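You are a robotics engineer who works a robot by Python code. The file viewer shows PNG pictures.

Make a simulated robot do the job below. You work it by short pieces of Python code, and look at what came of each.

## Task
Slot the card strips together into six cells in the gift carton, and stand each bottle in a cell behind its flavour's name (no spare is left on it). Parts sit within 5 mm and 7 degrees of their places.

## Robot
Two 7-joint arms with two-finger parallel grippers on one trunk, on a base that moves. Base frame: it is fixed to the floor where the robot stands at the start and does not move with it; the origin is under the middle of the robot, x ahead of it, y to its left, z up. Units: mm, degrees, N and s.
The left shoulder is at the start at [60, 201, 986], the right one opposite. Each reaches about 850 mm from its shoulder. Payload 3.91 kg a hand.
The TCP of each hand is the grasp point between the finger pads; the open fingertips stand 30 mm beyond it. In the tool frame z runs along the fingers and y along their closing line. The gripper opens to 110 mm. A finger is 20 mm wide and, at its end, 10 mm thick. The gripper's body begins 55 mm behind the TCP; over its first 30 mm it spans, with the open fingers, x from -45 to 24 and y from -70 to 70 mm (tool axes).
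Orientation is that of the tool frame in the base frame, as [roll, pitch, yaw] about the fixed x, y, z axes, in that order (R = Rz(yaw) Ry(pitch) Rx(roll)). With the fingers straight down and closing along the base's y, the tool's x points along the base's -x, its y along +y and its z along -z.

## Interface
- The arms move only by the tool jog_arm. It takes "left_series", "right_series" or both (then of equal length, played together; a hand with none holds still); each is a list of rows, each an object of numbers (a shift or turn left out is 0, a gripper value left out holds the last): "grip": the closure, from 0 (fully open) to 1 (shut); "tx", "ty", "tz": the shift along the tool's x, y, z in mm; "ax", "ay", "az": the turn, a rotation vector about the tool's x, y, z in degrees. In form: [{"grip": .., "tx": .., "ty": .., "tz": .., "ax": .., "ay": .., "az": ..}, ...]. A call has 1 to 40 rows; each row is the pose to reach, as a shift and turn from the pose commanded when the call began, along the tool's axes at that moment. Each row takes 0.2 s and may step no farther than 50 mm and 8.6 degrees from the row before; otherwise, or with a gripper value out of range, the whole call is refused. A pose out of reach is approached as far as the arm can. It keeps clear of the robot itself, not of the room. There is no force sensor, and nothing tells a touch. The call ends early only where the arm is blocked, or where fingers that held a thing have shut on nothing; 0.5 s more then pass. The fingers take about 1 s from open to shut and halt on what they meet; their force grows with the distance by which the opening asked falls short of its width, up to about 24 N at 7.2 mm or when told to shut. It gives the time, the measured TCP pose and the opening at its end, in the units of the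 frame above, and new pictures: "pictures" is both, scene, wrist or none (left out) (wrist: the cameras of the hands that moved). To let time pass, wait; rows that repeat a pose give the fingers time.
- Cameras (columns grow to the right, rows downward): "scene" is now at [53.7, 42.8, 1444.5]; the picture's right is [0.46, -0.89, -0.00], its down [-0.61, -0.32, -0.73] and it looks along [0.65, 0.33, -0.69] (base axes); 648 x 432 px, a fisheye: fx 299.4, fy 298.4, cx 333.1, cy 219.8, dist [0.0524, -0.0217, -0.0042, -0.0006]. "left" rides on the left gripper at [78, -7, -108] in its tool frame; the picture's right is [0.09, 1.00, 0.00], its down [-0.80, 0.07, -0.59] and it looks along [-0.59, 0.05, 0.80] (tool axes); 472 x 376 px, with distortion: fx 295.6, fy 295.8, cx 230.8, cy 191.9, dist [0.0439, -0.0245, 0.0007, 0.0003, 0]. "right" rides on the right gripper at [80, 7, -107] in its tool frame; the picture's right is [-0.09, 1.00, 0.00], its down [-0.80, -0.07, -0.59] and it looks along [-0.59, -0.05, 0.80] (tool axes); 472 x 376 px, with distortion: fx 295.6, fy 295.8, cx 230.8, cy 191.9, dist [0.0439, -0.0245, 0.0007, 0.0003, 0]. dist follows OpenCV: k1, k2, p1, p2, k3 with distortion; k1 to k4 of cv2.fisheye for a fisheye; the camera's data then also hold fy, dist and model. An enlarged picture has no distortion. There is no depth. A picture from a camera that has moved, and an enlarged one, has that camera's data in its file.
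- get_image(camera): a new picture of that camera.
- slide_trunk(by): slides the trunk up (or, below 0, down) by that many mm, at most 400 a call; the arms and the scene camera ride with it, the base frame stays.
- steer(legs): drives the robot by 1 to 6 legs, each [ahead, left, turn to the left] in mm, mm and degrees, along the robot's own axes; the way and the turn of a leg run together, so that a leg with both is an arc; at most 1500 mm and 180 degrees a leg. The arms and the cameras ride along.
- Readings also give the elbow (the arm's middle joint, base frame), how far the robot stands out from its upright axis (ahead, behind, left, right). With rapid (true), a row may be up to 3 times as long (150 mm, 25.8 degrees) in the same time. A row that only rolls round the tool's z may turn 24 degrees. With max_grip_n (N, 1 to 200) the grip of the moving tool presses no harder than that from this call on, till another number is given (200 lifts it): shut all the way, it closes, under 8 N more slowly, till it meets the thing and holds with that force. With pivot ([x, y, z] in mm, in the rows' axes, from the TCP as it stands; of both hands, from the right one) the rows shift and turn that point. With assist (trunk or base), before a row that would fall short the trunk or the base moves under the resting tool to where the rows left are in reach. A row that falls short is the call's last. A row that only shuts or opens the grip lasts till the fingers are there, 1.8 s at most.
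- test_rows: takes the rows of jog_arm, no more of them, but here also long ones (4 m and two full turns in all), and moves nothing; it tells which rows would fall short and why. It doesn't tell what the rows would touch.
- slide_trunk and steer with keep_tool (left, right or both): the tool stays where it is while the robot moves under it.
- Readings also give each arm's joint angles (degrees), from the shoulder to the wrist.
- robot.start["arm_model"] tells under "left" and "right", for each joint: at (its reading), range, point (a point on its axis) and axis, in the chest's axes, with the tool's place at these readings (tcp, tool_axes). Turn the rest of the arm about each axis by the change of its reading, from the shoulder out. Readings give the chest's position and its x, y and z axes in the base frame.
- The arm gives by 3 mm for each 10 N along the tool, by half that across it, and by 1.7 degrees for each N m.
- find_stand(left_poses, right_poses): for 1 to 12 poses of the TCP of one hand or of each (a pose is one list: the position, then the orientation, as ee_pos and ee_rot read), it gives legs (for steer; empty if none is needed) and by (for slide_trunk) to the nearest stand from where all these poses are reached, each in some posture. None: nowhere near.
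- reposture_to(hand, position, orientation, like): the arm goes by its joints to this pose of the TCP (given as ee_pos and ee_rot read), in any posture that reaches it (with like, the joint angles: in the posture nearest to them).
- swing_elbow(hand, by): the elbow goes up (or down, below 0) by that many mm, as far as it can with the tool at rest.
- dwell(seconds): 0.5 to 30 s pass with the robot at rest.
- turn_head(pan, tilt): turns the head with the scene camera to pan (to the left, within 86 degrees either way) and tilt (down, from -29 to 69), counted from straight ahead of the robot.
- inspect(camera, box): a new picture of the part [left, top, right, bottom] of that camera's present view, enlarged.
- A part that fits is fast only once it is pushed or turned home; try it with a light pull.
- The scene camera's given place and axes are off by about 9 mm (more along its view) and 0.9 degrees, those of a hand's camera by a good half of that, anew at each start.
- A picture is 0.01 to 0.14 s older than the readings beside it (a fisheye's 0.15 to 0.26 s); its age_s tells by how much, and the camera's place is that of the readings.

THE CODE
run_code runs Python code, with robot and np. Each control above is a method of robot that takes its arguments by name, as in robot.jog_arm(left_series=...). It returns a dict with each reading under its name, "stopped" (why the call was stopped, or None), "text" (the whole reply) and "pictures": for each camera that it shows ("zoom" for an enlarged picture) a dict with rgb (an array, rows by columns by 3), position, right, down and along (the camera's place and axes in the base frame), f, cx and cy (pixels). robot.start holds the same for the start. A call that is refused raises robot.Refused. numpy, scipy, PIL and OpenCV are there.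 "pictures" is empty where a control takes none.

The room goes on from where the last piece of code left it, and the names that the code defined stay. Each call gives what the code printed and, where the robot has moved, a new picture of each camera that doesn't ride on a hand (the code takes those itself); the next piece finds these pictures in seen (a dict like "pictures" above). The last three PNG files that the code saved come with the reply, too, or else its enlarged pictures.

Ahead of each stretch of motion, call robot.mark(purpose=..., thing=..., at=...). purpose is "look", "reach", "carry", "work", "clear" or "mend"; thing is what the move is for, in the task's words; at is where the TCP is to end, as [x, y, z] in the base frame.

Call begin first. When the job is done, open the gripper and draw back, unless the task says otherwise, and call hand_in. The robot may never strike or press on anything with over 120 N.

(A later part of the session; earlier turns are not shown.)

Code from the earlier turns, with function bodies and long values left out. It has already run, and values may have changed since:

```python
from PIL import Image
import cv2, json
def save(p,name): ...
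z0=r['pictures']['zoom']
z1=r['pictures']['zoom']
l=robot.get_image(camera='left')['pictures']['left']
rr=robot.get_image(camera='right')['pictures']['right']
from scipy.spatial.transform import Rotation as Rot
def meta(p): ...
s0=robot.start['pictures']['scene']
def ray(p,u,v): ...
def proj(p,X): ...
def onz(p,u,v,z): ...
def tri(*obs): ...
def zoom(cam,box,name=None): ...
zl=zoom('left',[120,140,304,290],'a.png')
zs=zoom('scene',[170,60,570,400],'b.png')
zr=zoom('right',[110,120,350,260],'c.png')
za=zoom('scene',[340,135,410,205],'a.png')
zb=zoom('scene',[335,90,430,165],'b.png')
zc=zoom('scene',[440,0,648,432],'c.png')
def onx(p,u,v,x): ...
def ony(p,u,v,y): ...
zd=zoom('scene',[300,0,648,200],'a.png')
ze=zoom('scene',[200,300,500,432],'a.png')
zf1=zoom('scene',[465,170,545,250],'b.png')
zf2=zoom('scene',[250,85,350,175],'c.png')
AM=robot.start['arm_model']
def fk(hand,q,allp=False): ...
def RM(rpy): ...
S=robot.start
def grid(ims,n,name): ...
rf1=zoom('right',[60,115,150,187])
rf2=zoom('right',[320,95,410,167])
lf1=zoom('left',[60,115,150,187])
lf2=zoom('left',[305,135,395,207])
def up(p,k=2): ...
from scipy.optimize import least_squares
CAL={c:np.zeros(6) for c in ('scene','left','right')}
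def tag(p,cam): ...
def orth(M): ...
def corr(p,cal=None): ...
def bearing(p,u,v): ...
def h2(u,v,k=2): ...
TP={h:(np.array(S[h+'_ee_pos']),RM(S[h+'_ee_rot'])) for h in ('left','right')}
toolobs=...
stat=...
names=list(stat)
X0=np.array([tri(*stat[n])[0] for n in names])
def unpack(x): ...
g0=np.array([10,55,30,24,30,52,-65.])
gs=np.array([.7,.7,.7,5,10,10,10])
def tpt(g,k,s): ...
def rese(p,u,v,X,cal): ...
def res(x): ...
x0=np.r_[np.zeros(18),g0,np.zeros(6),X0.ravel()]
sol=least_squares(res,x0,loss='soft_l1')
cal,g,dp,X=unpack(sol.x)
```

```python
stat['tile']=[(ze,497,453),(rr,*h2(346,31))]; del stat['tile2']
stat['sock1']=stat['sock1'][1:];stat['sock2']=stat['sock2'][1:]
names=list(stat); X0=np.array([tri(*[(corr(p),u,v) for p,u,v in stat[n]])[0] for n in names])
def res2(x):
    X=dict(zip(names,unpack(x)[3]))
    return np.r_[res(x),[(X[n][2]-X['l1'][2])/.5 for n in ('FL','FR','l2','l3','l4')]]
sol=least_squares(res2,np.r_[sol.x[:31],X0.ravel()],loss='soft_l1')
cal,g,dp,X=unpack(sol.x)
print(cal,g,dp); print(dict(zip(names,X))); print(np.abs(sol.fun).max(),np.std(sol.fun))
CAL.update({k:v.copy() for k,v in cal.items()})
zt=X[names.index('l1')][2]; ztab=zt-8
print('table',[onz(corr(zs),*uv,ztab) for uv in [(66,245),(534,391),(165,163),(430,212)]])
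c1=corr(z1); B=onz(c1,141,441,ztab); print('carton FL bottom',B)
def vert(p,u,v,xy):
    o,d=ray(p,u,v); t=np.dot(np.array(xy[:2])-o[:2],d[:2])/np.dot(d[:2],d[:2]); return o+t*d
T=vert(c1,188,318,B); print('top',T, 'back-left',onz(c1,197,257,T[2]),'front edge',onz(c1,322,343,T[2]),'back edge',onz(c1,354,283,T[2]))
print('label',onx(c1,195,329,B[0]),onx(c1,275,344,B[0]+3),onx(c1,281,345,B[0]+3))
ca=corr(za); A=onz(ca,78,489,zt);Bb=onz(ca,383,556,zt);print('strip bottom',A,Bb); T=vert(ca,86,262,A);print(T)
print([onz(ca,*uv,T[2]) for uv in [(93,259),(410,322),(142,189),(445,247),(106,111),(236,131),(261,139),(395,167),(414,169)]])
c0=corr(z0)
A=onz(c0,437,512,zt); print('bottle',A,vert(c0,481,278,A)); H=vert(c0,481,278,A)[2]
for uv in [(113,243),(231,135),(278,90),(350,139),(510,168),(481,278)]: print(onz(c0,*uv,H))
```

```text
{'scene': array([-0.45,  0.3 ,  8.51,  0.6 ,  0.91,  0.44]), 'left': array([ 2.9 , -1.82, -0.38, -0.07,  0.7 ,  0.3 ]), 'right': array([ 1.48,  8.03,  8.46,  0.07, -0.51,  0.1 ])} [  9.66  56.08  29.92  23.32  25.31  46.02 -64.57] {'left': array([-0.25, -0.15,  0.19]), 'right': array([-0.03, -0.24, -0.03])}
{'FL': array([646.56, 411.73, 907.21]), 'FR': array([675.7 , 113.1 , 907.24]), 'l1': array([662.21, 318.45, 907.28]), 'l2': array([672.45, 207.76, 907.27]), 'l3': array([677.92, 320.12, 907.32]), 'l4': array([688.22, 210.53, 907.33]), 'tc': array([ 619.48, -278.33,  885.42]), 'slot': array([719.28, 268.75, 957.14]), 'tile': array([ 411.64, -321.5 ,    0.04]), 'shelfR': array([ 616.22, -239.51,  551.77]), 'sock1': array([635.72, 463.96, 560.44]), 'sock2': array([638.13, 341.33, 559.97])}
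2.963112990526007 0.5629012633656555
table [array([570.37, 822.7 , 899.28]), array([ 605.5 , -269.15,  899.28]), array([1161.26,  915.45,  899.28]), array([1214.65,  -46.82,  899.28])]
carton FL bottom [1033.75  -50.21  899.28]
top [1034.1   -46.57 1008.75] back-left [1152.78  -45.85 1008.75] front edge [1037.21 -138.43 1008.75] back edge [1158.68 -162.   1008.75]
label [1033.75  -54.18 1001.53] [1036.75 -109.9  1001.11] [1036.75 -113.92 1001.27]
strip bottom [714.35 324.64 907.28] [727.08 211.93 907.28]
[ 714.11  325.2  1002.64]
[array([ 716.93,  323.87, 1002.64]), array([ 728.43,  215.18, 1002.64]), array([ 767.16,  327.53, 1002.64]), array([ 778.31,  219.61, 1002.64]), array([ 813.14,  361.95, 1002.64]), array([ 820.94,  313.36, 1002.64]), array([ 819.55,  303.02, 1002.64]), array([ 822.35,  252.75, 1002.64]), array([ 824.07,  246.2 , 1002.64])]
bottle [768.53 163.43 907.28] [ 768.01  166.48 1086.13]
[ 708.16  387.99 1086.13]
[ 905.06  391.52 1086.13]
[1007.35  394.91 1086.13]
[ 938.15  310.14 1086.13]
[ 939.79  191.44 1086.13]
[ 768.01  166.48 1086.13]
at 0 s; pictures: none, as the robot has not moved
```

```python
ce=corr(ze); cc=corr(zc)
CH=np.array(S['chest position']); 
a=np.array(AM['left']['axis'][0]); p0=np.array(AM['left']['point'][0])+CH
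ring=[(203,371),(240,392),(264,430),(275,480),(270,530),(250,575),(215,607),(170,624),(130,620),(103,598),(93,575)]
for t in (-80,-60,-40,-20,0,20,40,60):
    c=p0+a*t; rs=[]
    for uv in ring:
        o,d=ray(ce,*uv); Xx=o+d*((c-o)@a)/(d@a); rs.append(np.linalg.norm(Xx-c))
    print(t,c,np.mean(rs),np.std(rs))
for z in (760,820):
    print(z,[onz(ce,*uv,z)[:2].round() for uv in [(165,355),(240,368),(320,399),(400,444),(480,505),(560,578)]],[onz(cc,*uv,z)[:2].round() for uv in [(218,541),(250,487)]])
print('cupb',[onx(corr(zd),*uv,880) for uv in [(66,279),(403,255)]],[onx(corr(zd),*uv,1200) for uv in [(95,290),(352,280)]])
print('fridge',onz(ce,504,372,0),onz(ce,648,440,0),'leg',onz(ce,484,343,0),'stool',onz(ce,321,218,0),onz(ce,224,177,0),'bucket',onz(ce,410,252,0))
z=tag(zoom('scene',[60,180,420,432],'a.png'),'scene')
```

```text
-80 [ 60.1  118.5  759.34] 88.31737902482425 21.45347381256603
-60 [ 60.08 125.35 778.13] 87.03897683493015 15.100689647561905
-40 [ 60.05 132.2  796.92] 86.4700918295595 9.049993948310952
-20 [ 60.03 139.05 815.71] 86.65675084507771 4.038944779929755
0 [ 60.  145.9 834.5] 87.65054024938532 4.623442629386738
20 [ 59.97 152.75 853.29] 89.50526174194398 9.09125675407142
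40 [ 59.95 159.6  872.08] 92.26976302124142 13.473847901886092
60 [ 59.92 166.45 890.87] 95.97519588451006 17.23333838630398
760 [array([143., 233.]), array([171., 148.]), array([185.,  54.]), array([187., -36.]), array([ 178., -120.]), array([ 161., -194.])] [array([-146.,  246.]), array([-39., 245.])]
820 [array([135., 216.]), array([161., 139.]), array([174.,  53.]), array([176., -29.]), array([ 167., -105.]), array([ 152., -172.])] [array([-127.,  228.]), array([-30., 227.])]
cupb [array([ 880.  ,  388.67, 1540.98]), array([ 880.  , -138.84, 1539.24])] [array([1200.  ,  432.78, 1556.55]), array([1200.  , -146.89, 1548.3 ])]
fridge [ 574.45 -317.02   -0.  ] [ 585.83 -625.5     0.  ] leg [ 615.61 -262.99    0.  ] stool [731.66 231.34   0.  ] [717.73 561.77   0.  ] bucket [752.9  -35.11   0.  ]
at 0 s; pictures: a.png
```

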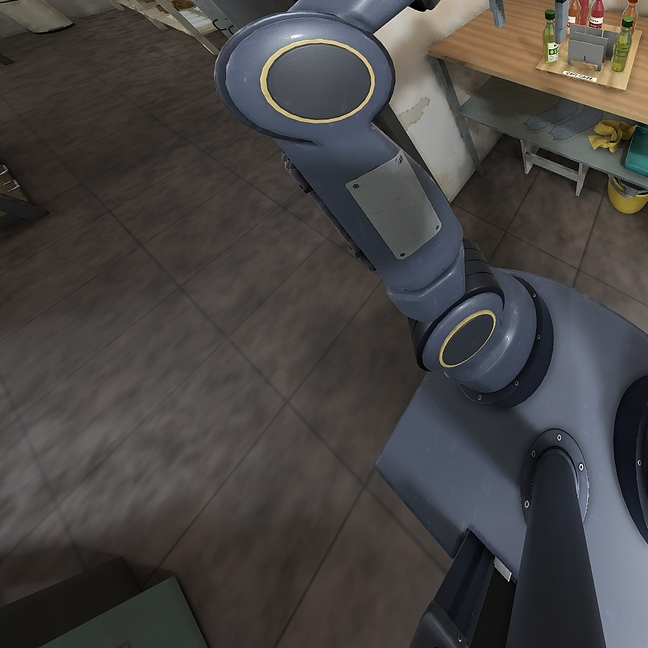

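```python
def Rz(a): return Rot.from_euler('z',a,degrees=True).as_matrix()
def Rtool(head,tilt=0):
    # fingers down; 'head' = direction in which the hand camera looks (tool -x); tilt leans the fingertips that way
    return Rz(head)@Rot.from_euler('y',-tilt,degrees=True).as_matrix()@np.diag([-1.,1,-1])
def ik(hand,P,R,chest,Rch,q0=None):
    m=AM[hand]; rg=np.array(m['range']); q0=np.array(q0 if q0 is not None else m['at'],float)
    Pc=Rch.T@(np.array(P)-chest); Rc=Rch.T@R
    def f(q):
        p,r=fk(hand,q); return np.r_[p-Pc,200*Rot.from_matrix(r@Rc.T).as_rotvec(),0.003*(q-q0)*[1,0,1,0,1,0,0]]
    s=least_squares(f,np.clip(q0,rg[:,0]+3,rg[:,1]-3),bounds=(rg[:,0]+2,rg[:,1]-2))
    p,r,pts=fk(hand,s.x,True)
    return s.x,np.linalg.norm(s.fun[:6]),chest+Rch@pts[3],chest+Rch@pts[5]
poses={'long pick':([822,278,1012],96,0),'long up':([822,278,1120],96,0),'s1':([775,252,1012],96,0),'s2':([724,246,1012],96,0),'s2up':([724,246,1200],96,0),
'long over':([1096,-137,1130],92,0),'long in':([1096,-137,1005],92,0),'cross over':([1075,-166,1130],2,0),
'far cherry':([1007,395,1080],40,20),'far cherry up':([990,370,1150],40,20),'lime L':([708,388,1080],60,20),'lime R':([768,166,1080],40,20),
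'cell far':([1127,-195,1205],-10,20),'cell far0':([1127,-195,1205],0,25)}
np.set_printoptions(precision=0)
for st in ((345,94,30,160),(340,94,30,120)):
    print(st)
    for n,(P,h,t) in poses.items():
        q,e,el,w=ik('right',P,Rtool(h,t),np.array([st[0],st[1],985.3+st[3]]),Rz(st[2])); print('  ',n,q,round(e,1),el,w)
np.set_printoptions(precision=1)
```

```text
(345, 94, 30, 160)
   long pick [-21.  45.  -6.  88. -18.  54. -37.] 0.0 [ 690.   62. 1399.] [ 822.  278. 1217.]
   long up [-24.  37.  -4.  80. -18.  71. -38.] 0.0 [ 665.   28. 1427.] [ 822.  278. 1325.]
   s1 [-24.  40.  -6. 100. -20.  49. -33.] 0.0 [ 669.   41. 1421.] [ 775.  252. 1217.]
   s2 [-29.  36.  -5. 108. -22.  46. -25.] 0.0 [ 651.   34. 1434.] [ 724.  246. 1217.]
   s2up [-32.  22.   1.  91. -17.  79. -28.] 0.0 [ 610.  -39. 1463.] [ 724.  246. 1405.]
   long over [ 29.  49.  -6.  25. -12.  95. -97.] 0.0 [ 786. -108. 1310.] [1096. -137. 1335.]
   long in [ 31.  53. -11.  41.  -8.  75. -97.] 0.0 [ 796. -110. 1291.] [1096. -137. 1210.]
   cross over [ 30.  43. -11.  35.  -9.  90. -10.] 0.0 [ 766. -121. 1337.] [1075. -166. 1335.]
   far cherry [-15.  66.  -3.  34. -19.  65.   7.] 0.0 [ 739.  125. 1301.] [ 953.  350. 1273.]
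   far cherry up [-17.  57.  -3.  40. -19.  69.   7.] 0.0 [ 722.   98. 1348.] [ 936.  325. 1343.]
   lime L [-40.  40.  -2.  96. -27.  40.  25.] 0.0 [ 620.   67. 1437.] [ 673.  327. 1273.]
   lime R [-26.  12. -11. 124. -34.  33.  30.] 0.0 [ 594.  -92. 1467.] [ 714.  121. 1273.]
   cell far [ 31.  40.  -9.  29. -10.  79.  -0.] 0.0 [ 755. -128. 1350.] [1058. -183. 1398.]
   cell far0 [ 31.  35. -11.  39.  -4.  69. -12.] 0.0 [ 735. -133. 1371.] [1040. -195. 1391.]
(340, 94, 30, 120)
   long pick [-22.  42.  -5.  85. -18.  61. -38.] 0.0 [ 677.   48. 1370.] [ 822.  278. 1217.]
   long up [-24.  36.  -3.  75. -17.  78. -39.] 0.0 [ 656.   23. 1392.] [ 822.  278. 1325.]
   s1 [-25.  36.  -5.  97. -19.  56. -34.] 0.0 [ 655.   23. 1392.] [ 775.  252. 1217.]
   s2 [-29.  32.  -3. 106. -20.  53. -27.] 0.0 [ 637.   12. 1404.] [ 724.  246. 1217.]
   s2up [-33.  21.   2.  84. -17.  86. -29.] 0.0 [ 603.  -41. 1424.] [ 724.  246. 1405.]
   long over [ 30.  56.  -1.   4. -18. 108. -99.] 1.8 [ 800.  -99. 1235.] [1094. -137. 1335.]
   long in [ 31.  52.  -9.  35.  -9.  82. -97.] 0.0 [ 789. -110. 1256.] [1096. -137. 1210.]
   cross over [ 31.  46.  -6.  23. -12. 100. -10.] 0.0 [ 771. -121. 1283.] [1075. -166. 1335.]
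   far cherry [-16.  67.  -2.  25. -20.  73.   5.] 0.0 [ 734.  129. 1258.] [ 953.  350. 1273.]
   far cherry up [-18.  59.  -2.  29. -20.  78.   5.] 0.0 [ 718.  105. 1301.] [ 936.  325. 1343.]
   lime L [-39.  37.  -0.  92. -25.  46.  23.] 0.0 [ 614.   50. 1404.] [ 673.  327. 1273.]
   lime R [-26.   8.  -8. 120. -31.  42.  26.] 0.0 [ 576. -113. 1427.] [ 714.  121. 1273.]
   cell far [ 33.  49.   0.   4. -18.  95.  -2.] 0.7 [ 780. -122. 1267.] [1057. -183. 1397.]
   cell far0 [ 33.  39.  -6.  25.  -8.  80. -11.] 0.0 [ 744. -135. 1314.] [1040. -195. 1391.]
at 0 s; pictures: none, as the robot has not moved
```

```python
robot.mark(purpose='reach',thing='long card strip',at=[822,278,1012])
def show(r):
    print({k:r[k] for k in ('stopped','time','right_ee_pos','right_ee_rot','right_width','right_joint angles','right_elbow','trunk travel left (down, up)','robot x, y, heading') if k in r})
S1=robot.slide_trunk(by=160); print(S1['text'])
def Z(cam,box,name=None): return tag(zoom(cam,box,name),cam)
y0=Z('scene',[300,120,444,260],'a.png')
print(proj(s0,[[1096,-137,950-160]]))
y1=Z('scene',[470,155,550,235],'b.png')
y2=Z('scene',[300,0,648,200],'c.png')
```

```text
time: 2.5
left_ee_pos: [402.9, 268.9, 1391.6]
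left_ee_rot: [-180.0, 0.0, 180.0]
left_width: 110.0
left_joint angles: [-21.9, 11.0, -9.2, 57.2, -19.7, 115.1, 4.9]
left_elbow: [121.7, 291.3, 1465.2]
right_ee_pos: [370.6, -71.7, 1372.9]
right_ee_rot: [180.0, -0.2, 180.0]
right_width: 109.9
right_joint angles: [-37.4, 17.3, 5.5, 65.4, -17.3, 110.5, 38.6]
right_elbow: [140.5, -255.1, 1467.4]
trunk travel left (down, up): [-590.0, 0.0]
robot x, y, heading: [0.1, 1.6, 0.2]
stands out: [449.0, 287.0, 359.0, 335.0]
chest position: [2.1, -0.1, 1145.4]
chest axes: [[1.0, 0.0, -0.0015], [0.0, 1.0, -0.0004], [0.0015, 0.0004, 1.0]]
head pan, tilt: [27.3, 43.3]
[[496.9 193.4]]
at 2 s; pictures: scene, a.png, b.png, c.png
```

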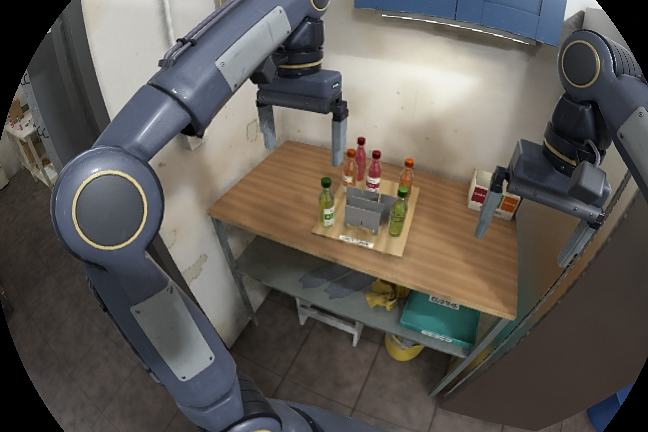

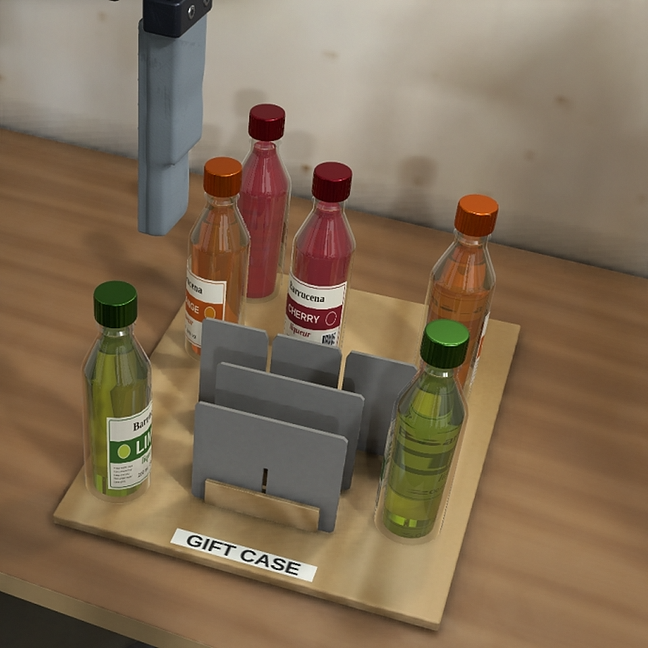

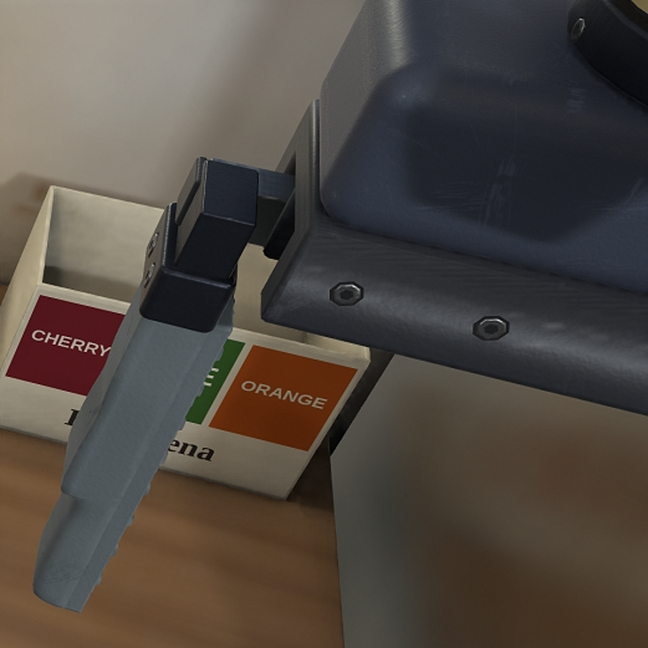

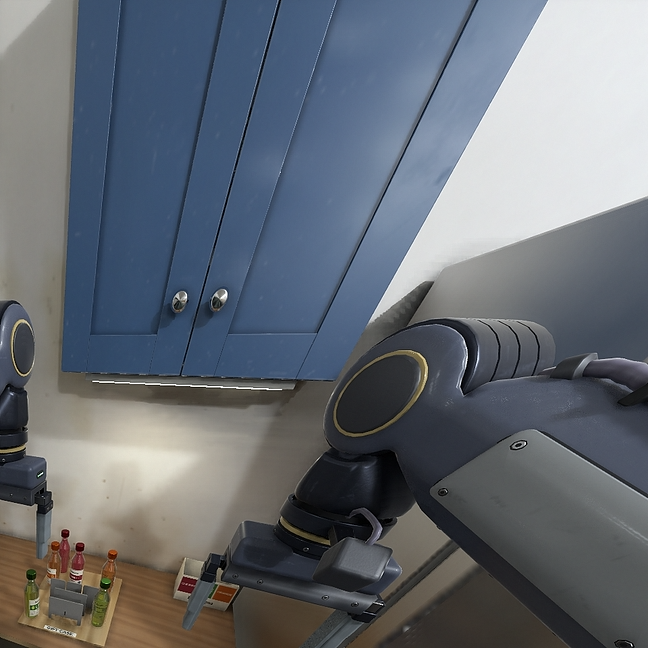

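```python
def T3(*obs): return tri(*[(corr(p),u,v) for p,u,v in obs])
print('cupb FL',T3((zd,66,279),(y2,61,371)),'mid',T3((zd,209,270),(y2,181,375)),'knob',T3((zd,263,149),(y2,219,300)))
print('light',T3((zd,103,294),(y2,92,381)),T3((zd,333,282),(y2,281,389)))
print('tray',T3((z0,47,511),(y0,53,514),(zl,438,147)),T3((z0,472,613),(y0,440,623),(zl,29,152)))
print('carton BL top',T3((z1,197,257),(y1,50,185)))
cy=corr(y1); print(onz(cy,286,499,900),onz(cy,370,364,1009),onz(cy,38,283,1009),onz(cy,50,185,1009),'table right edge',onz(cy,331,460,900),onz(cy,344,640,900))
yl=Z('left',[130,120,320,270]); yr=Z('right',[120,110,340,240]); 
Image.fromarray(up(yl)).save('a.png');Image.fromarray(up(yr)).save('b.png')
y3=Z('scene',[440,270,540,370],'c.png')
```

```text
cupb FL (array([ 966.8,  425.8, 1551.9]), [0.8, 0.8]) mid (array([ 984.9,  128.7, 1551.5]), [0.0, 0.0]) knob (array([ 943.1,   93. , 1666.8]), [0.5, 0.5])
light (array([1017.5,  352.6, 1530.7]), [2.2, 2.2]) (array([1032.8,  -88.9, 1531. ]), [2.0, 2.0])
tray (array([650.2, 413.9, 902.7]), [0.4, 0.4, 0.0]) (array([676.1, 113. , 906.2]), [0.4, 0.8, 0.5])
carton BL top (array([1140.6,  -44.7, 1013.5]), [0.1, 0.1])
[1036.2 -229.7  900. ] [1031.1 -228.5 1009. ] [1029.4  -50.1 1009. ] [1149.   -45.3 1009. ] table right edge [1089.4 -254.9  900. ] [ 920.8 -260.3  900. ]
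at 2 s; pictures: a.png, b.png, c.png
```

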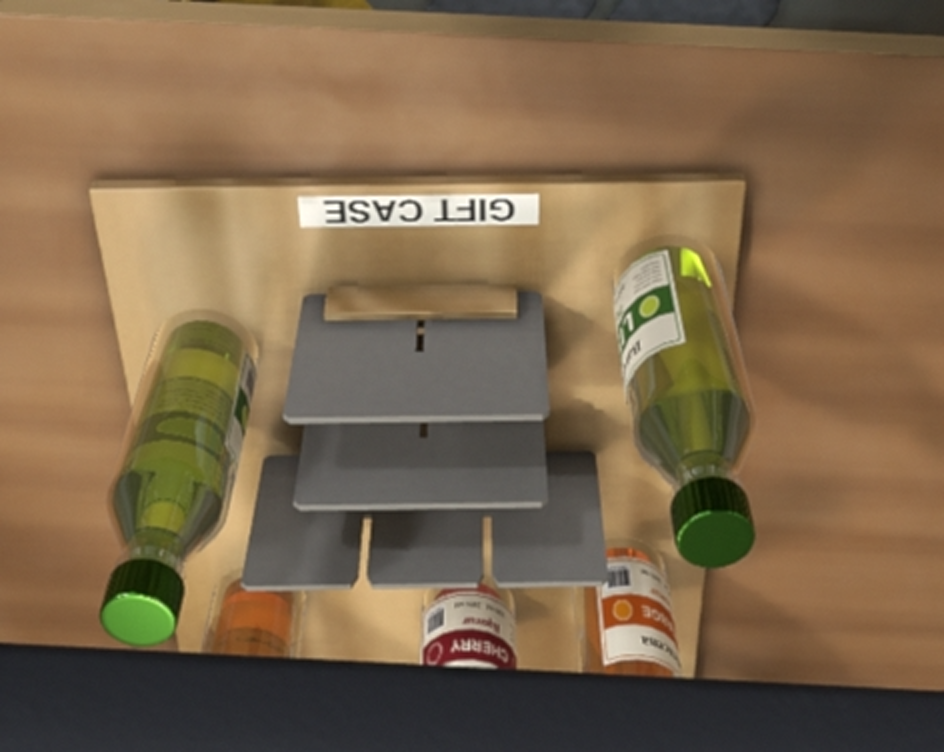

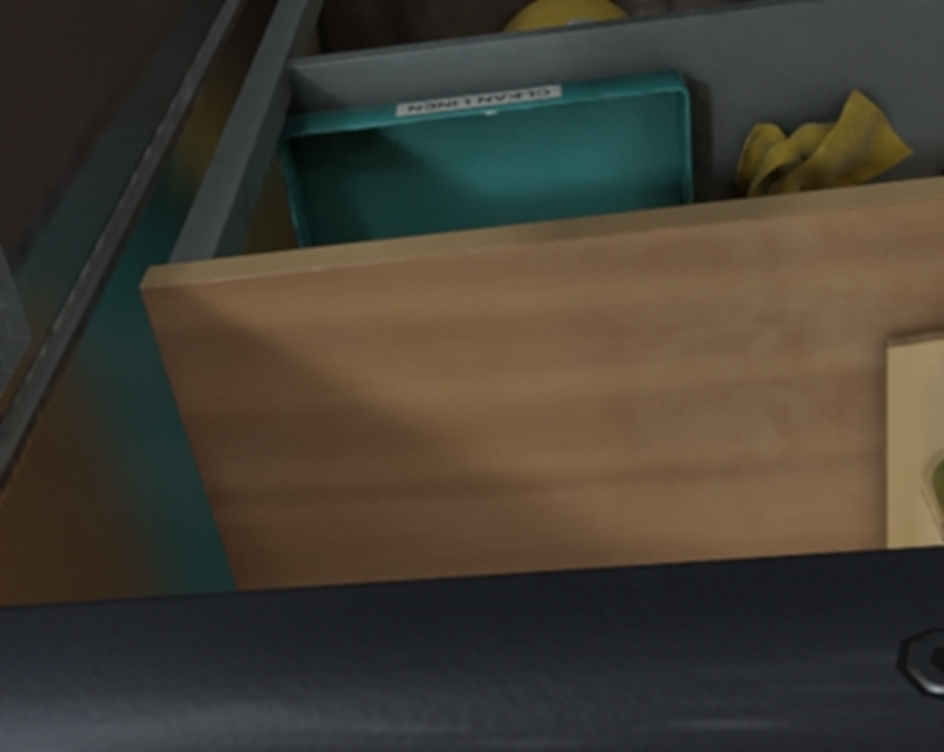

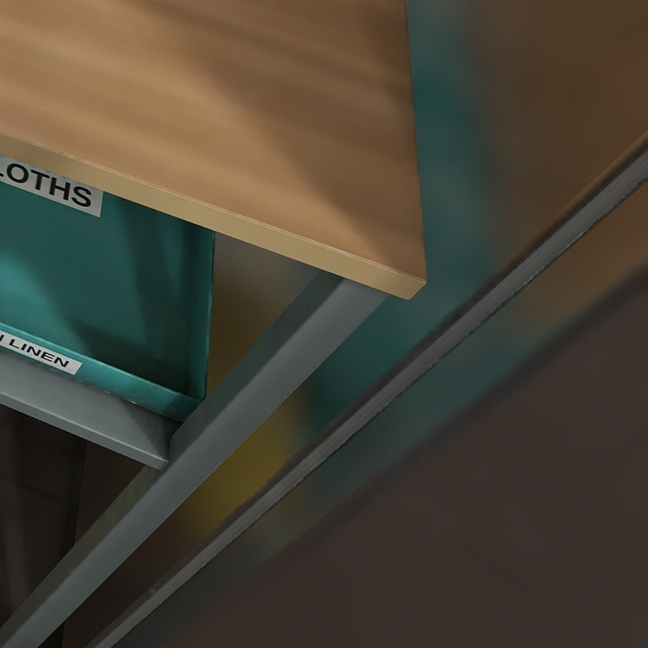

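```python
print('corner',T3((y3,426,281),(yr,*h2(141,287)),(zr,46,206)))
print('edge',onz(corr(yr),*h2(940,203),898),onz(corr(yl),*h2(470,36),898),onz(corr(y3),0,134,898))
S2=robot.steer(legs=[[305,5,30]]); print(S2['text'])
w0=Z('scene',[440,0,648,432],'a.png')
```

```text
corner (array([ 603.2, -268.3,  905.6]), [1.0, 0.2, 1.2])
edge [596.6 133.8 898. ] [589.9 282.5 898. ] [596.9 -27.4 898. ]
time: 4.9
left_ee_pos: [514.5, 512.7, 1392.4]
left_ee_rot: [-180.0, -0.2, -151.1]
left_width: 110.0
left_joint angles: [-22.0, 11.1, -9.2, 57.1, -19.7, 115.2, 4.9]
left_elbow: [256.0, 394.2, 1465.5]
right_ee_pos: [650.6, 198.9, 1372.3]
right_ee_rot: [179.9, -0.1, -151.0]
right_width: 109.9
right_joint angles: [-37.4, 17.4, 5.5, 65.3, -17.3, 110.5, 38.6]
right_elbow: [537.4, -73.5, 1464.8]
trunk travel left (down, up): [-589.0, 1.0]
robot x, y, heading: [294.2, 80.1, 29.0]
stands out: [449.0, 287.0, 359.0, 334.0]
chest position: [293.3, 82.3, 1145.2]
chest axes: [[0.8743, 0.4854, -0.0019], [-0.4854, 0.8743, -0.0004], [0.0015, 0.0013, 1.0]]
head pan, tilt: [27.3, 43.3]
at 5 s; pictures: scene, a.png
```

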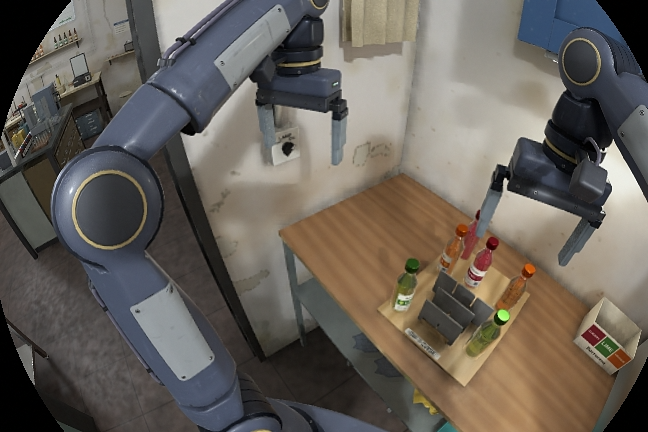

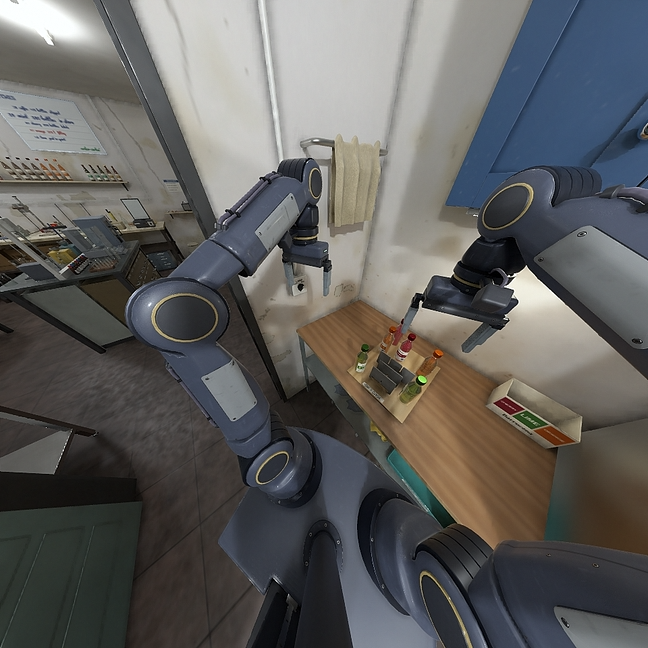

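```python
wa=Z('scene',[375,205,545,390]); wb=Z('scene',[570,293,645,378])
robot.mark(purpose='look',thing='gift carton and card strips',at=S2['right_ee_pos'])
S3=robot.turn_head(pan=-25,tilt=48)
s3=tag(S3['pictures']['scene'],'scene')
def ZA(cam,X,half,name=None,full=None):
    full=full or tag(robot.get_image(camera=cam)['pictures'][cam],cam)
    u,v=proj(corr(full),X)[0]; H,W=full['rgb'].shape[:2]
    hx=half; hy=half if cam=='scene' else half*376/472
    return Z(cam,[max(0,round(u-hx)),max(0,round(v-hy)),min(W,round(u+hx)),min(H,round(v+hy))],name)
w1=ZA('scene',[1090,-137,960],42,'a.png')
w2=ZA('scene',[820,280,970],90,'b.png')
w3=Z('scene',[200,300,560,432],'c.png')
```

```text
at 6 s; pictures: scene, a.png, b.png, c.png
```

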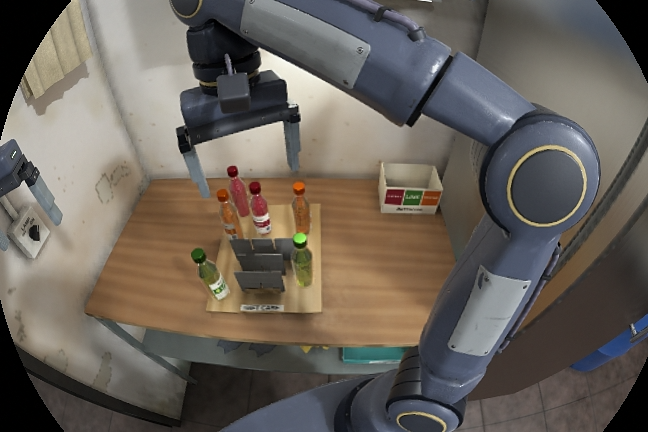

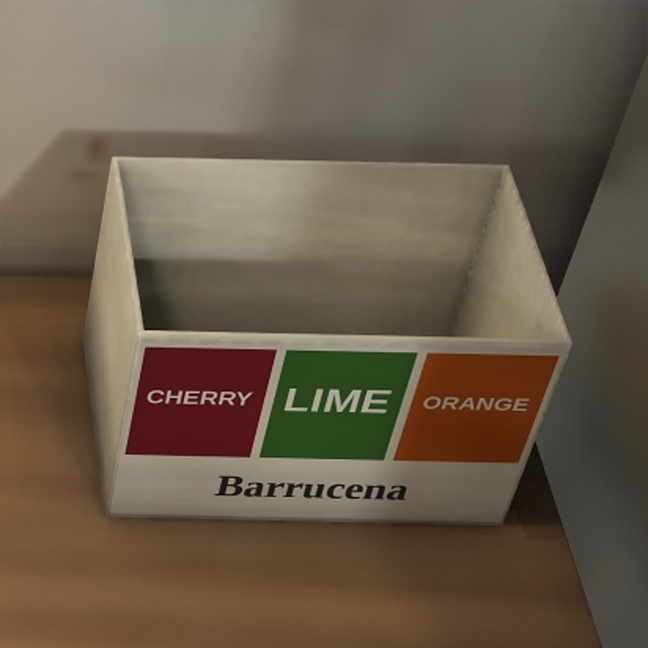

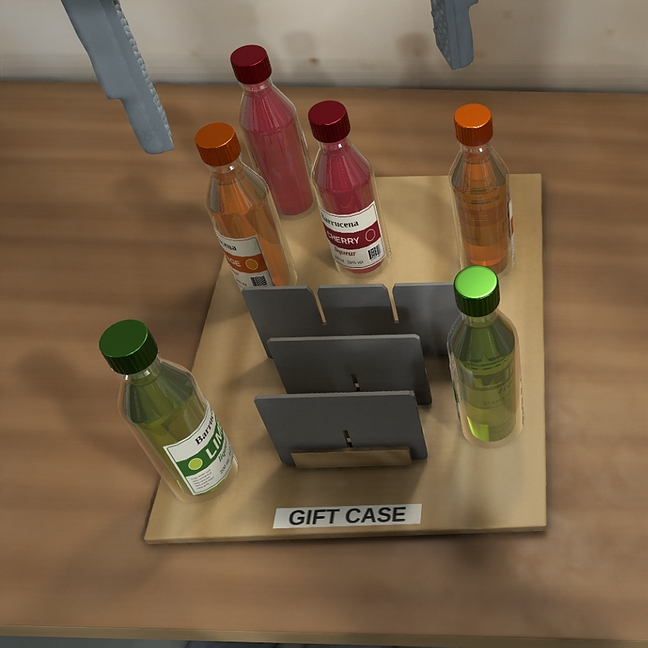

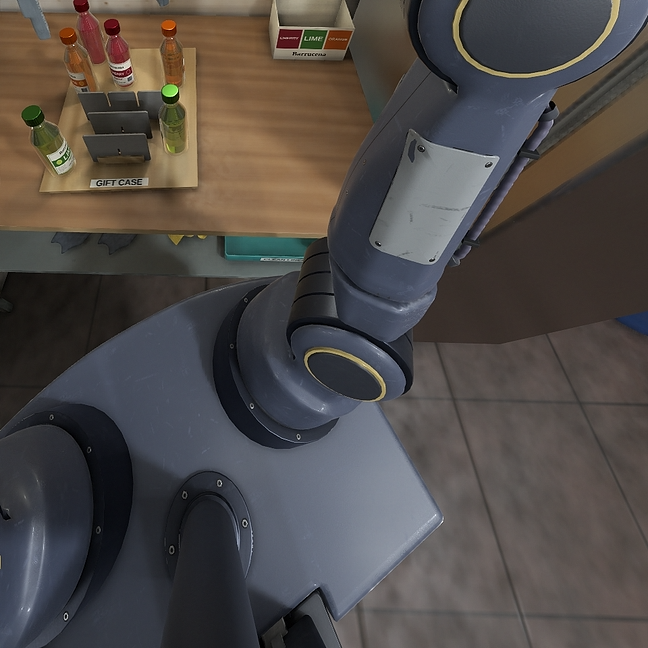

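```python
cw=corr(w3); print(cw['position'])
for z in (900,940,980): print(z,[onz(cw,*uv,z)[:2] for uv in [(130,328),(200,294),(255,278),(295,272),(443,518),(384,412)]])
print('table edge',[onz(cw,*uv,898) for uv in [(100,228),(300,232)]])
wr=Z('right',[120,110,350,240]); Image.fromarray(up(wr)).save('a.png')
wl=tag(robot.get_image(camera='left')['pictures']['left'],'left'); Image.fromarray(up(wl)).save('b.png')
w4=Z('scene',[170,50,315,205],'c.png')
```

```text
[ 359.3   74.6 1590.4]
900 [array([444.3, 198.7]), array([495.4,  95.4]), array([523.5,   6.2]), array([536.2, -60.9]), array([ 278.9, -212. ]), array([ 369.6, -165.5])]
940 [array([439.3, 191.6]), array([487.5,  94.2]), array([514. ,  10.2]), array([526., -53.]), array([ 283.5, -195.4]), array([ 369. , -151.6])]
980 [array([434.4, 184.4]), array([479.6,  93. ]), array([504.5,  14.1]), array([515.7, -45.2]), array([ 288.2, -178.8]), array([ 368.4, -137.7])]
table edge [array([589.1, 283. , 898. ]), array([602.5, -76.5, 898. ])]
at 6 s; pictures: a.png, b.png, c.png
```

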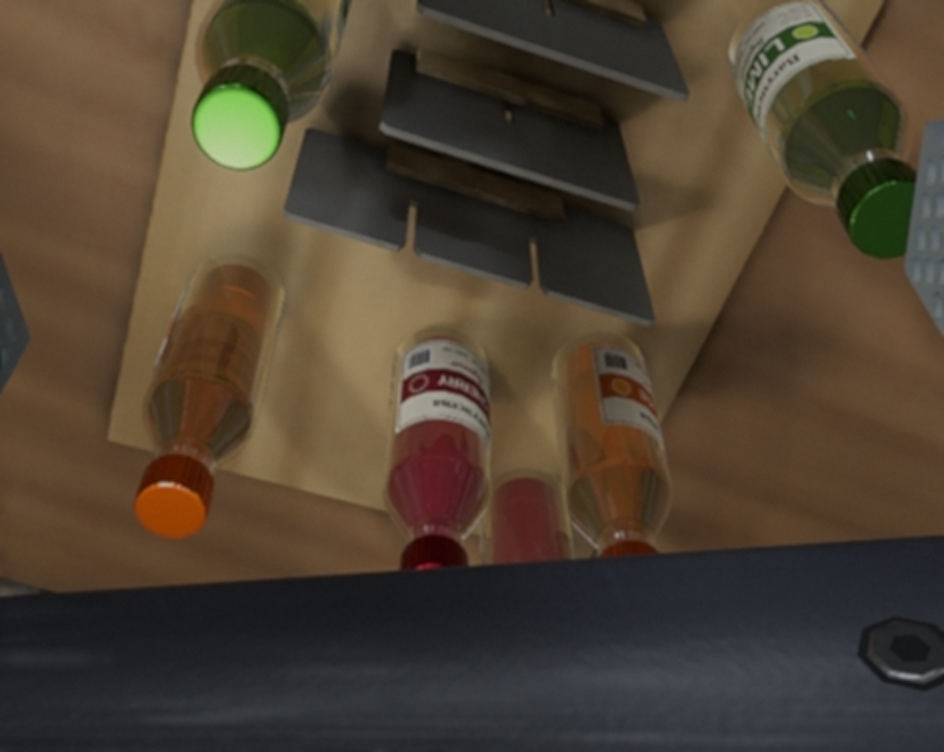

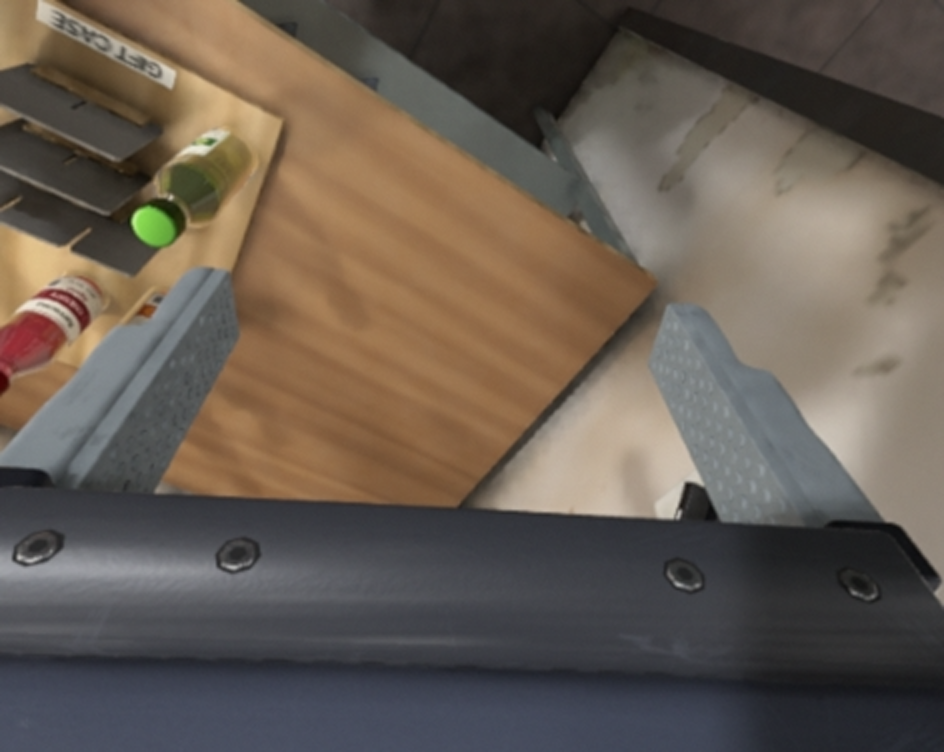

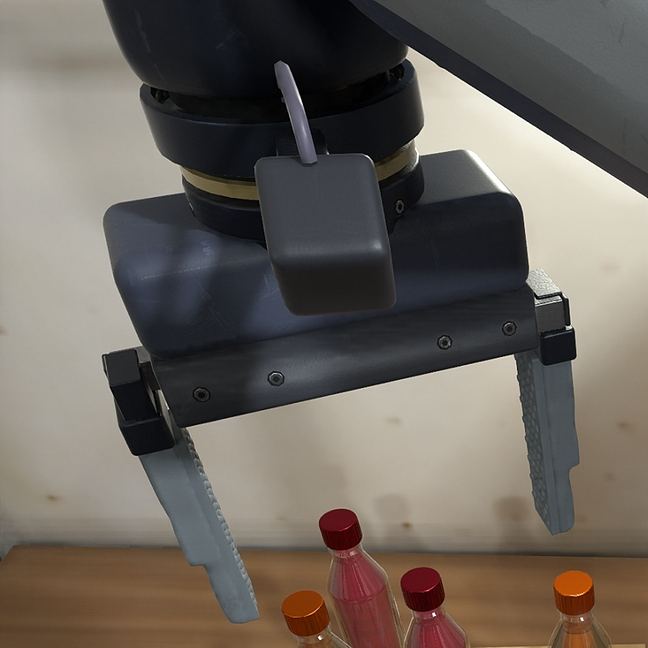

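```python
wr2=ZA('right',[790,270,980],62); wl2=ZA('left',[760,300,960],60); ws2=ZA('scene',[770,275,970],42)
wr3=Z('right',[150,70,350,230])
robot.mark(purpose='reach',thing='long card strip',at=[822,278,1012])
S4=robot.steer(legs=[[47,-14,0]]); print(S4['text'])
v1=ZA('scene',[1090,-137,960],42,'a.png')
v2=ZA('scene',[770,275,970],46,'b.png')
v3=ZA('scene',[820,280,970],95)
vr=ZA('right',[790,270,980],62); vl=ZA('left',[760,300,960],60)
vr2=Z('right',[140,80,340,240])
grid([vr,vl,wr2,wl2],2,'c.png')
```

```text
time: 9.7
left_ee_pos: [545.8, 519.4, 1392.0]
left_ee_rot: [-180.0, -0.1, -151.1]
left_width: 110.0
left_joint angles: [-21.9, 11.1, -9.3, 57.2, -19.7, 115.1, 4.9]
left_elbow: [288.6, 401.6, 1464.8]
right_ee_pos: [682.8, 204.0, 1374.0]
right_ee_rot: [179.9, 0.0, -151.0]
right_width: 109.9
right_joint angles: [-37.4, 17.4, 5.5, 65.4, -17.3, 110.5, 38.6]
right_elbow: [568.8, -66.2, 1469.2]
trunk travel left (down, up): [-589.0, 1.0]
robot x, y, heading: [321.3, 84.6, 29.0]
stands out: [449.0, 287.0, 359.0, 334.0]
chest position: [323.8, 89.7, 1144.2]
chest axes: [[0.8743, 0.4854, -0.0014], [-0.4854, 0.8743, -0.0004], [0.001, 0.001, 1.0]]
head pan, tilt: [-25.0, 48.1]
stopped in leg 1: the robot was blocked (the scanner: something stands in the base's way); the commanded pose is now the measured one
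at 10 s; pictures: scene, a.png, b.png, c.png
```

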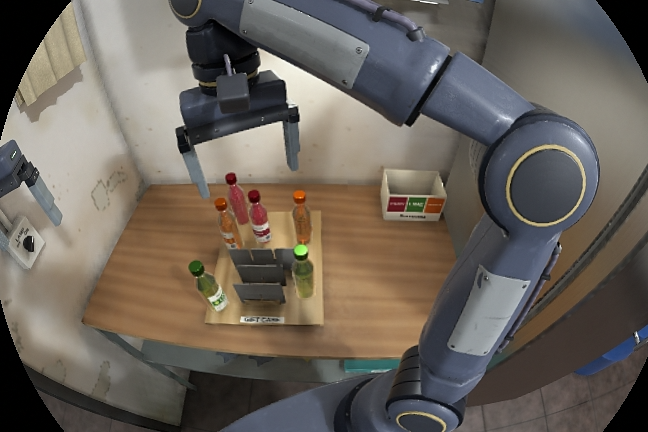

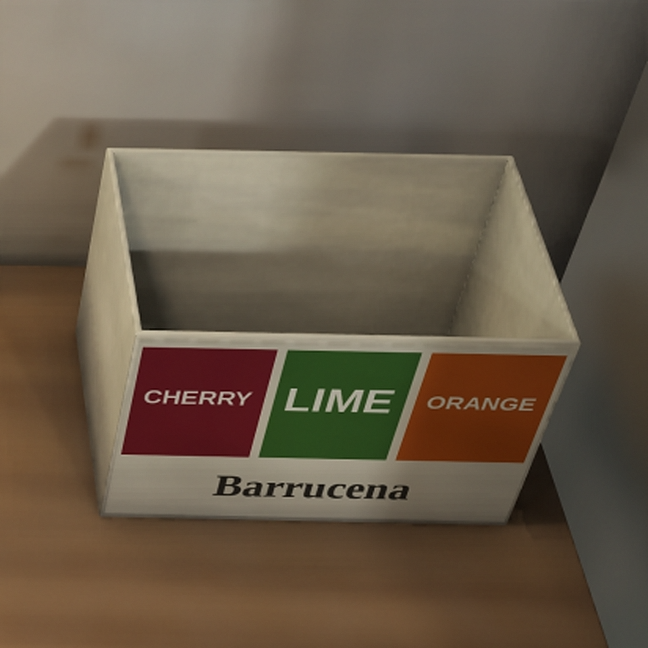

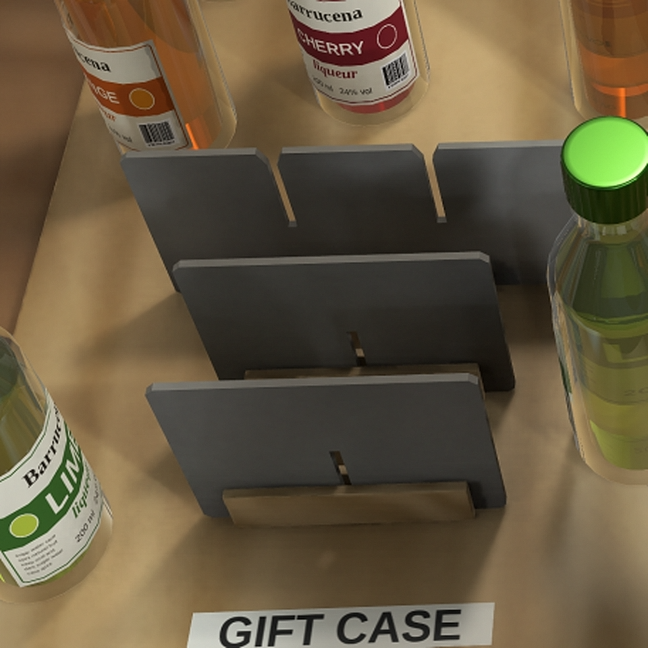

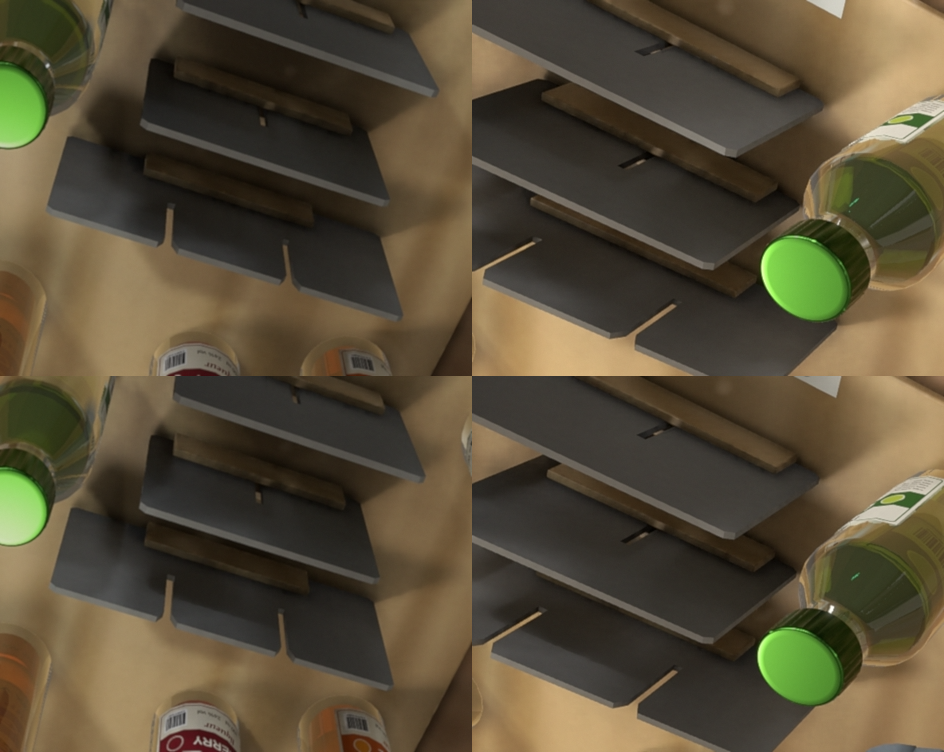

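```python
def key(p): return (p['cam'],)+tuple(np.round(p['position'],1))+tuple(np.round(p['along'],3))
OBS={}
def add(p,k=1,off=(0,0),**pts):
    for n,(u,v) in pts.items(): OBS.setdefault(n,[]).append((p,*h2(u-off[0],v-off[1],k)))
for n in ('FL','FR','l1','l2','l3','l4','shelfR','sock1','sock2'): OBS[n]=list(stat[n])
OBS['tc']=[(y3,426,281),(yr,*h2(141,287)),(zr,46,206)]
add(z0,limeL=(113,243),orangeL=(231,135),cherryF=(278,90),cherryN=(350,139),orangeR=(510,168),limeR=(481,278))
add(y0,limeL=(115,293),orangeL=(222,166),cherryF=(267,112),cherryN=(333,171),orangeR=(478,204),limeR=(447,333),l1=(170,543),l2=(312,582),l3=(177,528),l4=(317,566),FL=(53,514),FR=(440,623),BR=(520,324))
add(yl,2,limeR=(139,617),limeL=(715,538),l1=(539,195),l2=(298,196),l3=(539,225),l4=(301,227),FL=(745,181),FR=(90,188))
add(w2,limeL=(123,338),orangeL=(214,136),cherryF=(248,56),cherryN=(327,113),orangeR=(473,116),limeR=(476,283),l1=(273,528),l2=(421,523),l3=(276,508),l4=(421,504),FL=(144,540),FR=(546,526),BR=(541,174))
add(wr,2,limeR=(237,127),orangeR=(171,510),BR=(108,439))
add(wl,2,limeL=(154,226),FL=(283,119),l1=(176,71),l3=(169,89),l4=(37,19))
add(vl,limeL=(334,278),s2L=(257,152),s1L=(234,265),La=(165,346),Lb=(140,334),Lc=(13,283))
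add(wl2,limeL=(327,290),s2L=(256,158),s1L=(232,262),La=(167,341),Lb=(142,328),Lc=(20,277))
add(za,s2L=(93,260),s2R=(410,322),s1L=(142,189),s1R=(445,247),LL=(106,111),La=(234,131),Lb=(261,139),Lc=(393,166),Ld=(417,170))
add(v2,s2L=(152,387),s2R=(474,378),s1L=(180,263),s1R=(485,254),LL=(125,154),La=(256,151),Lb=(282,150),Lc=(414,146),Ld=(439,146),limeR=(606,151),l3=(193,613),l4=(495,603))
add(vr,s2L=(433,94),s1L=(384,203),s1R=(143,127),LL=(398,317),La=(298,289),Lb=(279,282),Lc=(176,252),Ld=(156,245),LR=(50,212))
add(wr2,s2L=(420,101),s1L=(374,205),s1R=(143,134),LL=(387,312),La=(294,285),Lb=(275,279),Lc=(176,250),Ld=(156,244),LR=(54,213))
add(w1,cBL=(112,156),cBR=(509,164),cFR=(572,344),cFL=(137,335),bFL=(107,516),bFR=(503,524),k1=(145,348),k2=(276,350),k3=(251,457),k4=(125,454),o1=(427,353),o2=(558,356),o3=(518,463),o4=(393,460))
add(v1,cBL=(108,148),cBR=(513,156),cFR=(581,343),cFL=(135,335),bFL=(102,516),bFR=(508,523),k1=(142,348),k2=(277,350),k3=(249,457),k4=(121,455),o1=(432,353),o2=(567,355),o3=(524,462),o4=(396,460))
add(y1,cBL=(50,185),cFR=(370,364),bFR=(286,499),k1=(39,295),k4=(5,376),o1=(253,345),o2=(358,369),o3=(310,451),o4=(210,425))
add(z1,cBL=(197,257),k1=(195,329),k2=(275,344),k4=(163,401),bFL=(141,441))
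TOBS=[(p,u,v,h,k,s,TP[h]) for p,u,v,h,k,s in toolobs]
def pose(r,h='right'): return np.array(r[h+'_ee_pos']),RM(r[h+'_ee_rot'])
for u,v,k,s in [(201,394.5,'b',1),(276,378.5,'a',1),(445,342,'a',-1),(509,328.5,'b',-1)]: TOBS.append((w4,u,v,'right',k,s,pose(S3)))
for h,lst in (('right',[(rr,S),(yr,S1),(wr,S3),(vr,S4)]),('left',[(l,S),(yl,S1),(wl,S3),(vl,S4)])):
    for p,r in lst:
        P,R=pose(r,h); print(h,R.T@(p['position']-P),np.round(Rot.from_matrix(R.T@np.stack([p['right'],p['down'],p['along']],1)).as_euler('xyz',degrees=True),2).tolist())
for n in OBS:
    X,e=T3(*OBS[n]); print(n,X,e)
```

```text
right [  79.8    7.1 -108. ] [-36.56, -0.02, 95.0]
right [  80.3    7.2 -106.9] [-36.56, -0.03, 95.04]
right [  78.8    6.  -106.8] [-36.32, -0.1, 95.03]
right [  79.2    8.3 -106.2] [-36.3, -0.12, 95.01]
left [  77.6   -8.9 -107.7] [-36.29, -0.03, 84.98]
left [  77.    -6.9 -107.7] [-36.31, -0.01, 85.09]
left [  78.6   -5.3 -108.2] [-36.42, -0.01, 84.74]
left [  78.2   -6.5 -107.7] [-36.48, -0.06, 84.88]
FL [644.2 411.5 908.7] [1.7, 1.3, 0.8, 1.4, 0.3, 3.3]
FR [674.5 113.5 907.2] [1.0, 1.0, 0.8, 1.5, 1.1]
l1 [659.5 318.5 908.3] [1.6, 1.3, 1.5, 1.3, 0.2, 2.0]
l2 [670.6 208.2 907.9] [1.7, 0.6, 1.0, 1.4, 0.6]
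l3 [674.6 319.8 910. ] [0.3, 1.3, 1.5, 1.4, 0.2, 0.3, 0.8]
l4 [685.3 210.7 909. ] [1.2, 1.0, 0.9, 0.8, 0.6, 1.6, 0.6]
shelfR [ 616.5 -239.6  553.1] [3.4, 1.2, 3.8]
sock1 [635.7 464.  560.4] [0.5, 0.5]
sock2 [638.  341.3 559.9] [1.2, 1.2]
tc [ 603.2 -268.3  905.6] [1.0, 0.2, 1.2]
limeL [ 699.3  384.4 1089.4] [1.5, 1.1, 0.5, 0.9, 1.4, 1.0, 1.1]
orangeL [ 890.   385.7 1091.9] [0.5, 0.8, 0.3]
cherryF [ 990.4  388.6 1091.9] [0.5, 0.9, 0.4]
cherryN [ 921.9  304.8 1092.2] [0.7, 0.7, 0.4]
orangeR [ 925.7  188.8 1091.6] [0.3, 0.5, 0.9, 0.4]
limeR [ 759.3  164.9 1089.6] [0.8, 1.1, 0.9, 0.6, 0.7, 1.1]
BR [1046.7  149.2  911.2] [0.2, 0.8, 0.6]
s2L [ 713.9  323.9 1001.7] [1.1, 1.8, 2.2, 0.7, 0.7, 1.7]
s1L [ 764.1  328.2 1002.1] [1.4, 1.6, 2.5, 0.8, 1.1, 0.9]
La [ 816.4  313.5 1002.1] [1.2, 1.8, 2.6, 0.4, 1.8, 1.3]
Lb [ 816.8  303.3 1002. ] [1.1, 1.4, 2.1, 0.9, 1.4, 0.9]
Lc [ 822.6  254.2 1001. ] [1.2, 1.3, 1.5, 0.6, 1.3, 0.9]
s2R [ 721.6  213.1 1007.1] [0.4, 0.4]
s1R [ 773.4  218.  1005.6] [0.5, 0.2, 0.1, 0.4]
LL [ 808.9  360.1 1005.5] [0.4, 1.4, 0.9, 1.4]
Ld [ 820.9  243.6 1004.6] [0.7, 0.5, 0.5, 0.7]
LR [ 822.3  194.1 1011. ] [0.1, 0.1]
cBL [1152.4  -46.  1008.4] [0.9, 0.3, 1.2, 0.5]
cBR [1187.3 -237.1  987.1] [0.6, 0.6]
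cFR [1044.5 -233.  1001.3] [0.9, 0.5, 0.8]
cFL [1050.6  -53.6  990.6] [0.4, 0.4]
bFL [1028.   -50.2  902.5] [1.0, 0.4, 0.6]
bFR [1037.9 -230.4  898.9] [0.7, 0.5, 0.3]
k1 [1028.5  -53.4 1003.1] [0.7, 0.9, 1.2, 0.8]
k2 [1030.4 -108.2 1003.7] [0.4, 1.0, 0.8]
k3 [1057.9 -116.1  913.9] [0.7, 0.7]
k4 [1030.2  -53.7  939.2] [0.9, 0.5, 1.1, 0.8]
o1 [1038.6 -172.6  998.1] [0.7, 0.4, 0.4]
o2 [1039.8 -227.2  998.8] [0.7, 0.5, 0.3]
o3 [1040.3 -228.   935.4] [0.6, 0.7, 0.3]
o4 [1035.6 -171.9  938.1] [0.5, 0.6, 0.2]
at 10 s; pictures: none, as the robot has not moved
```

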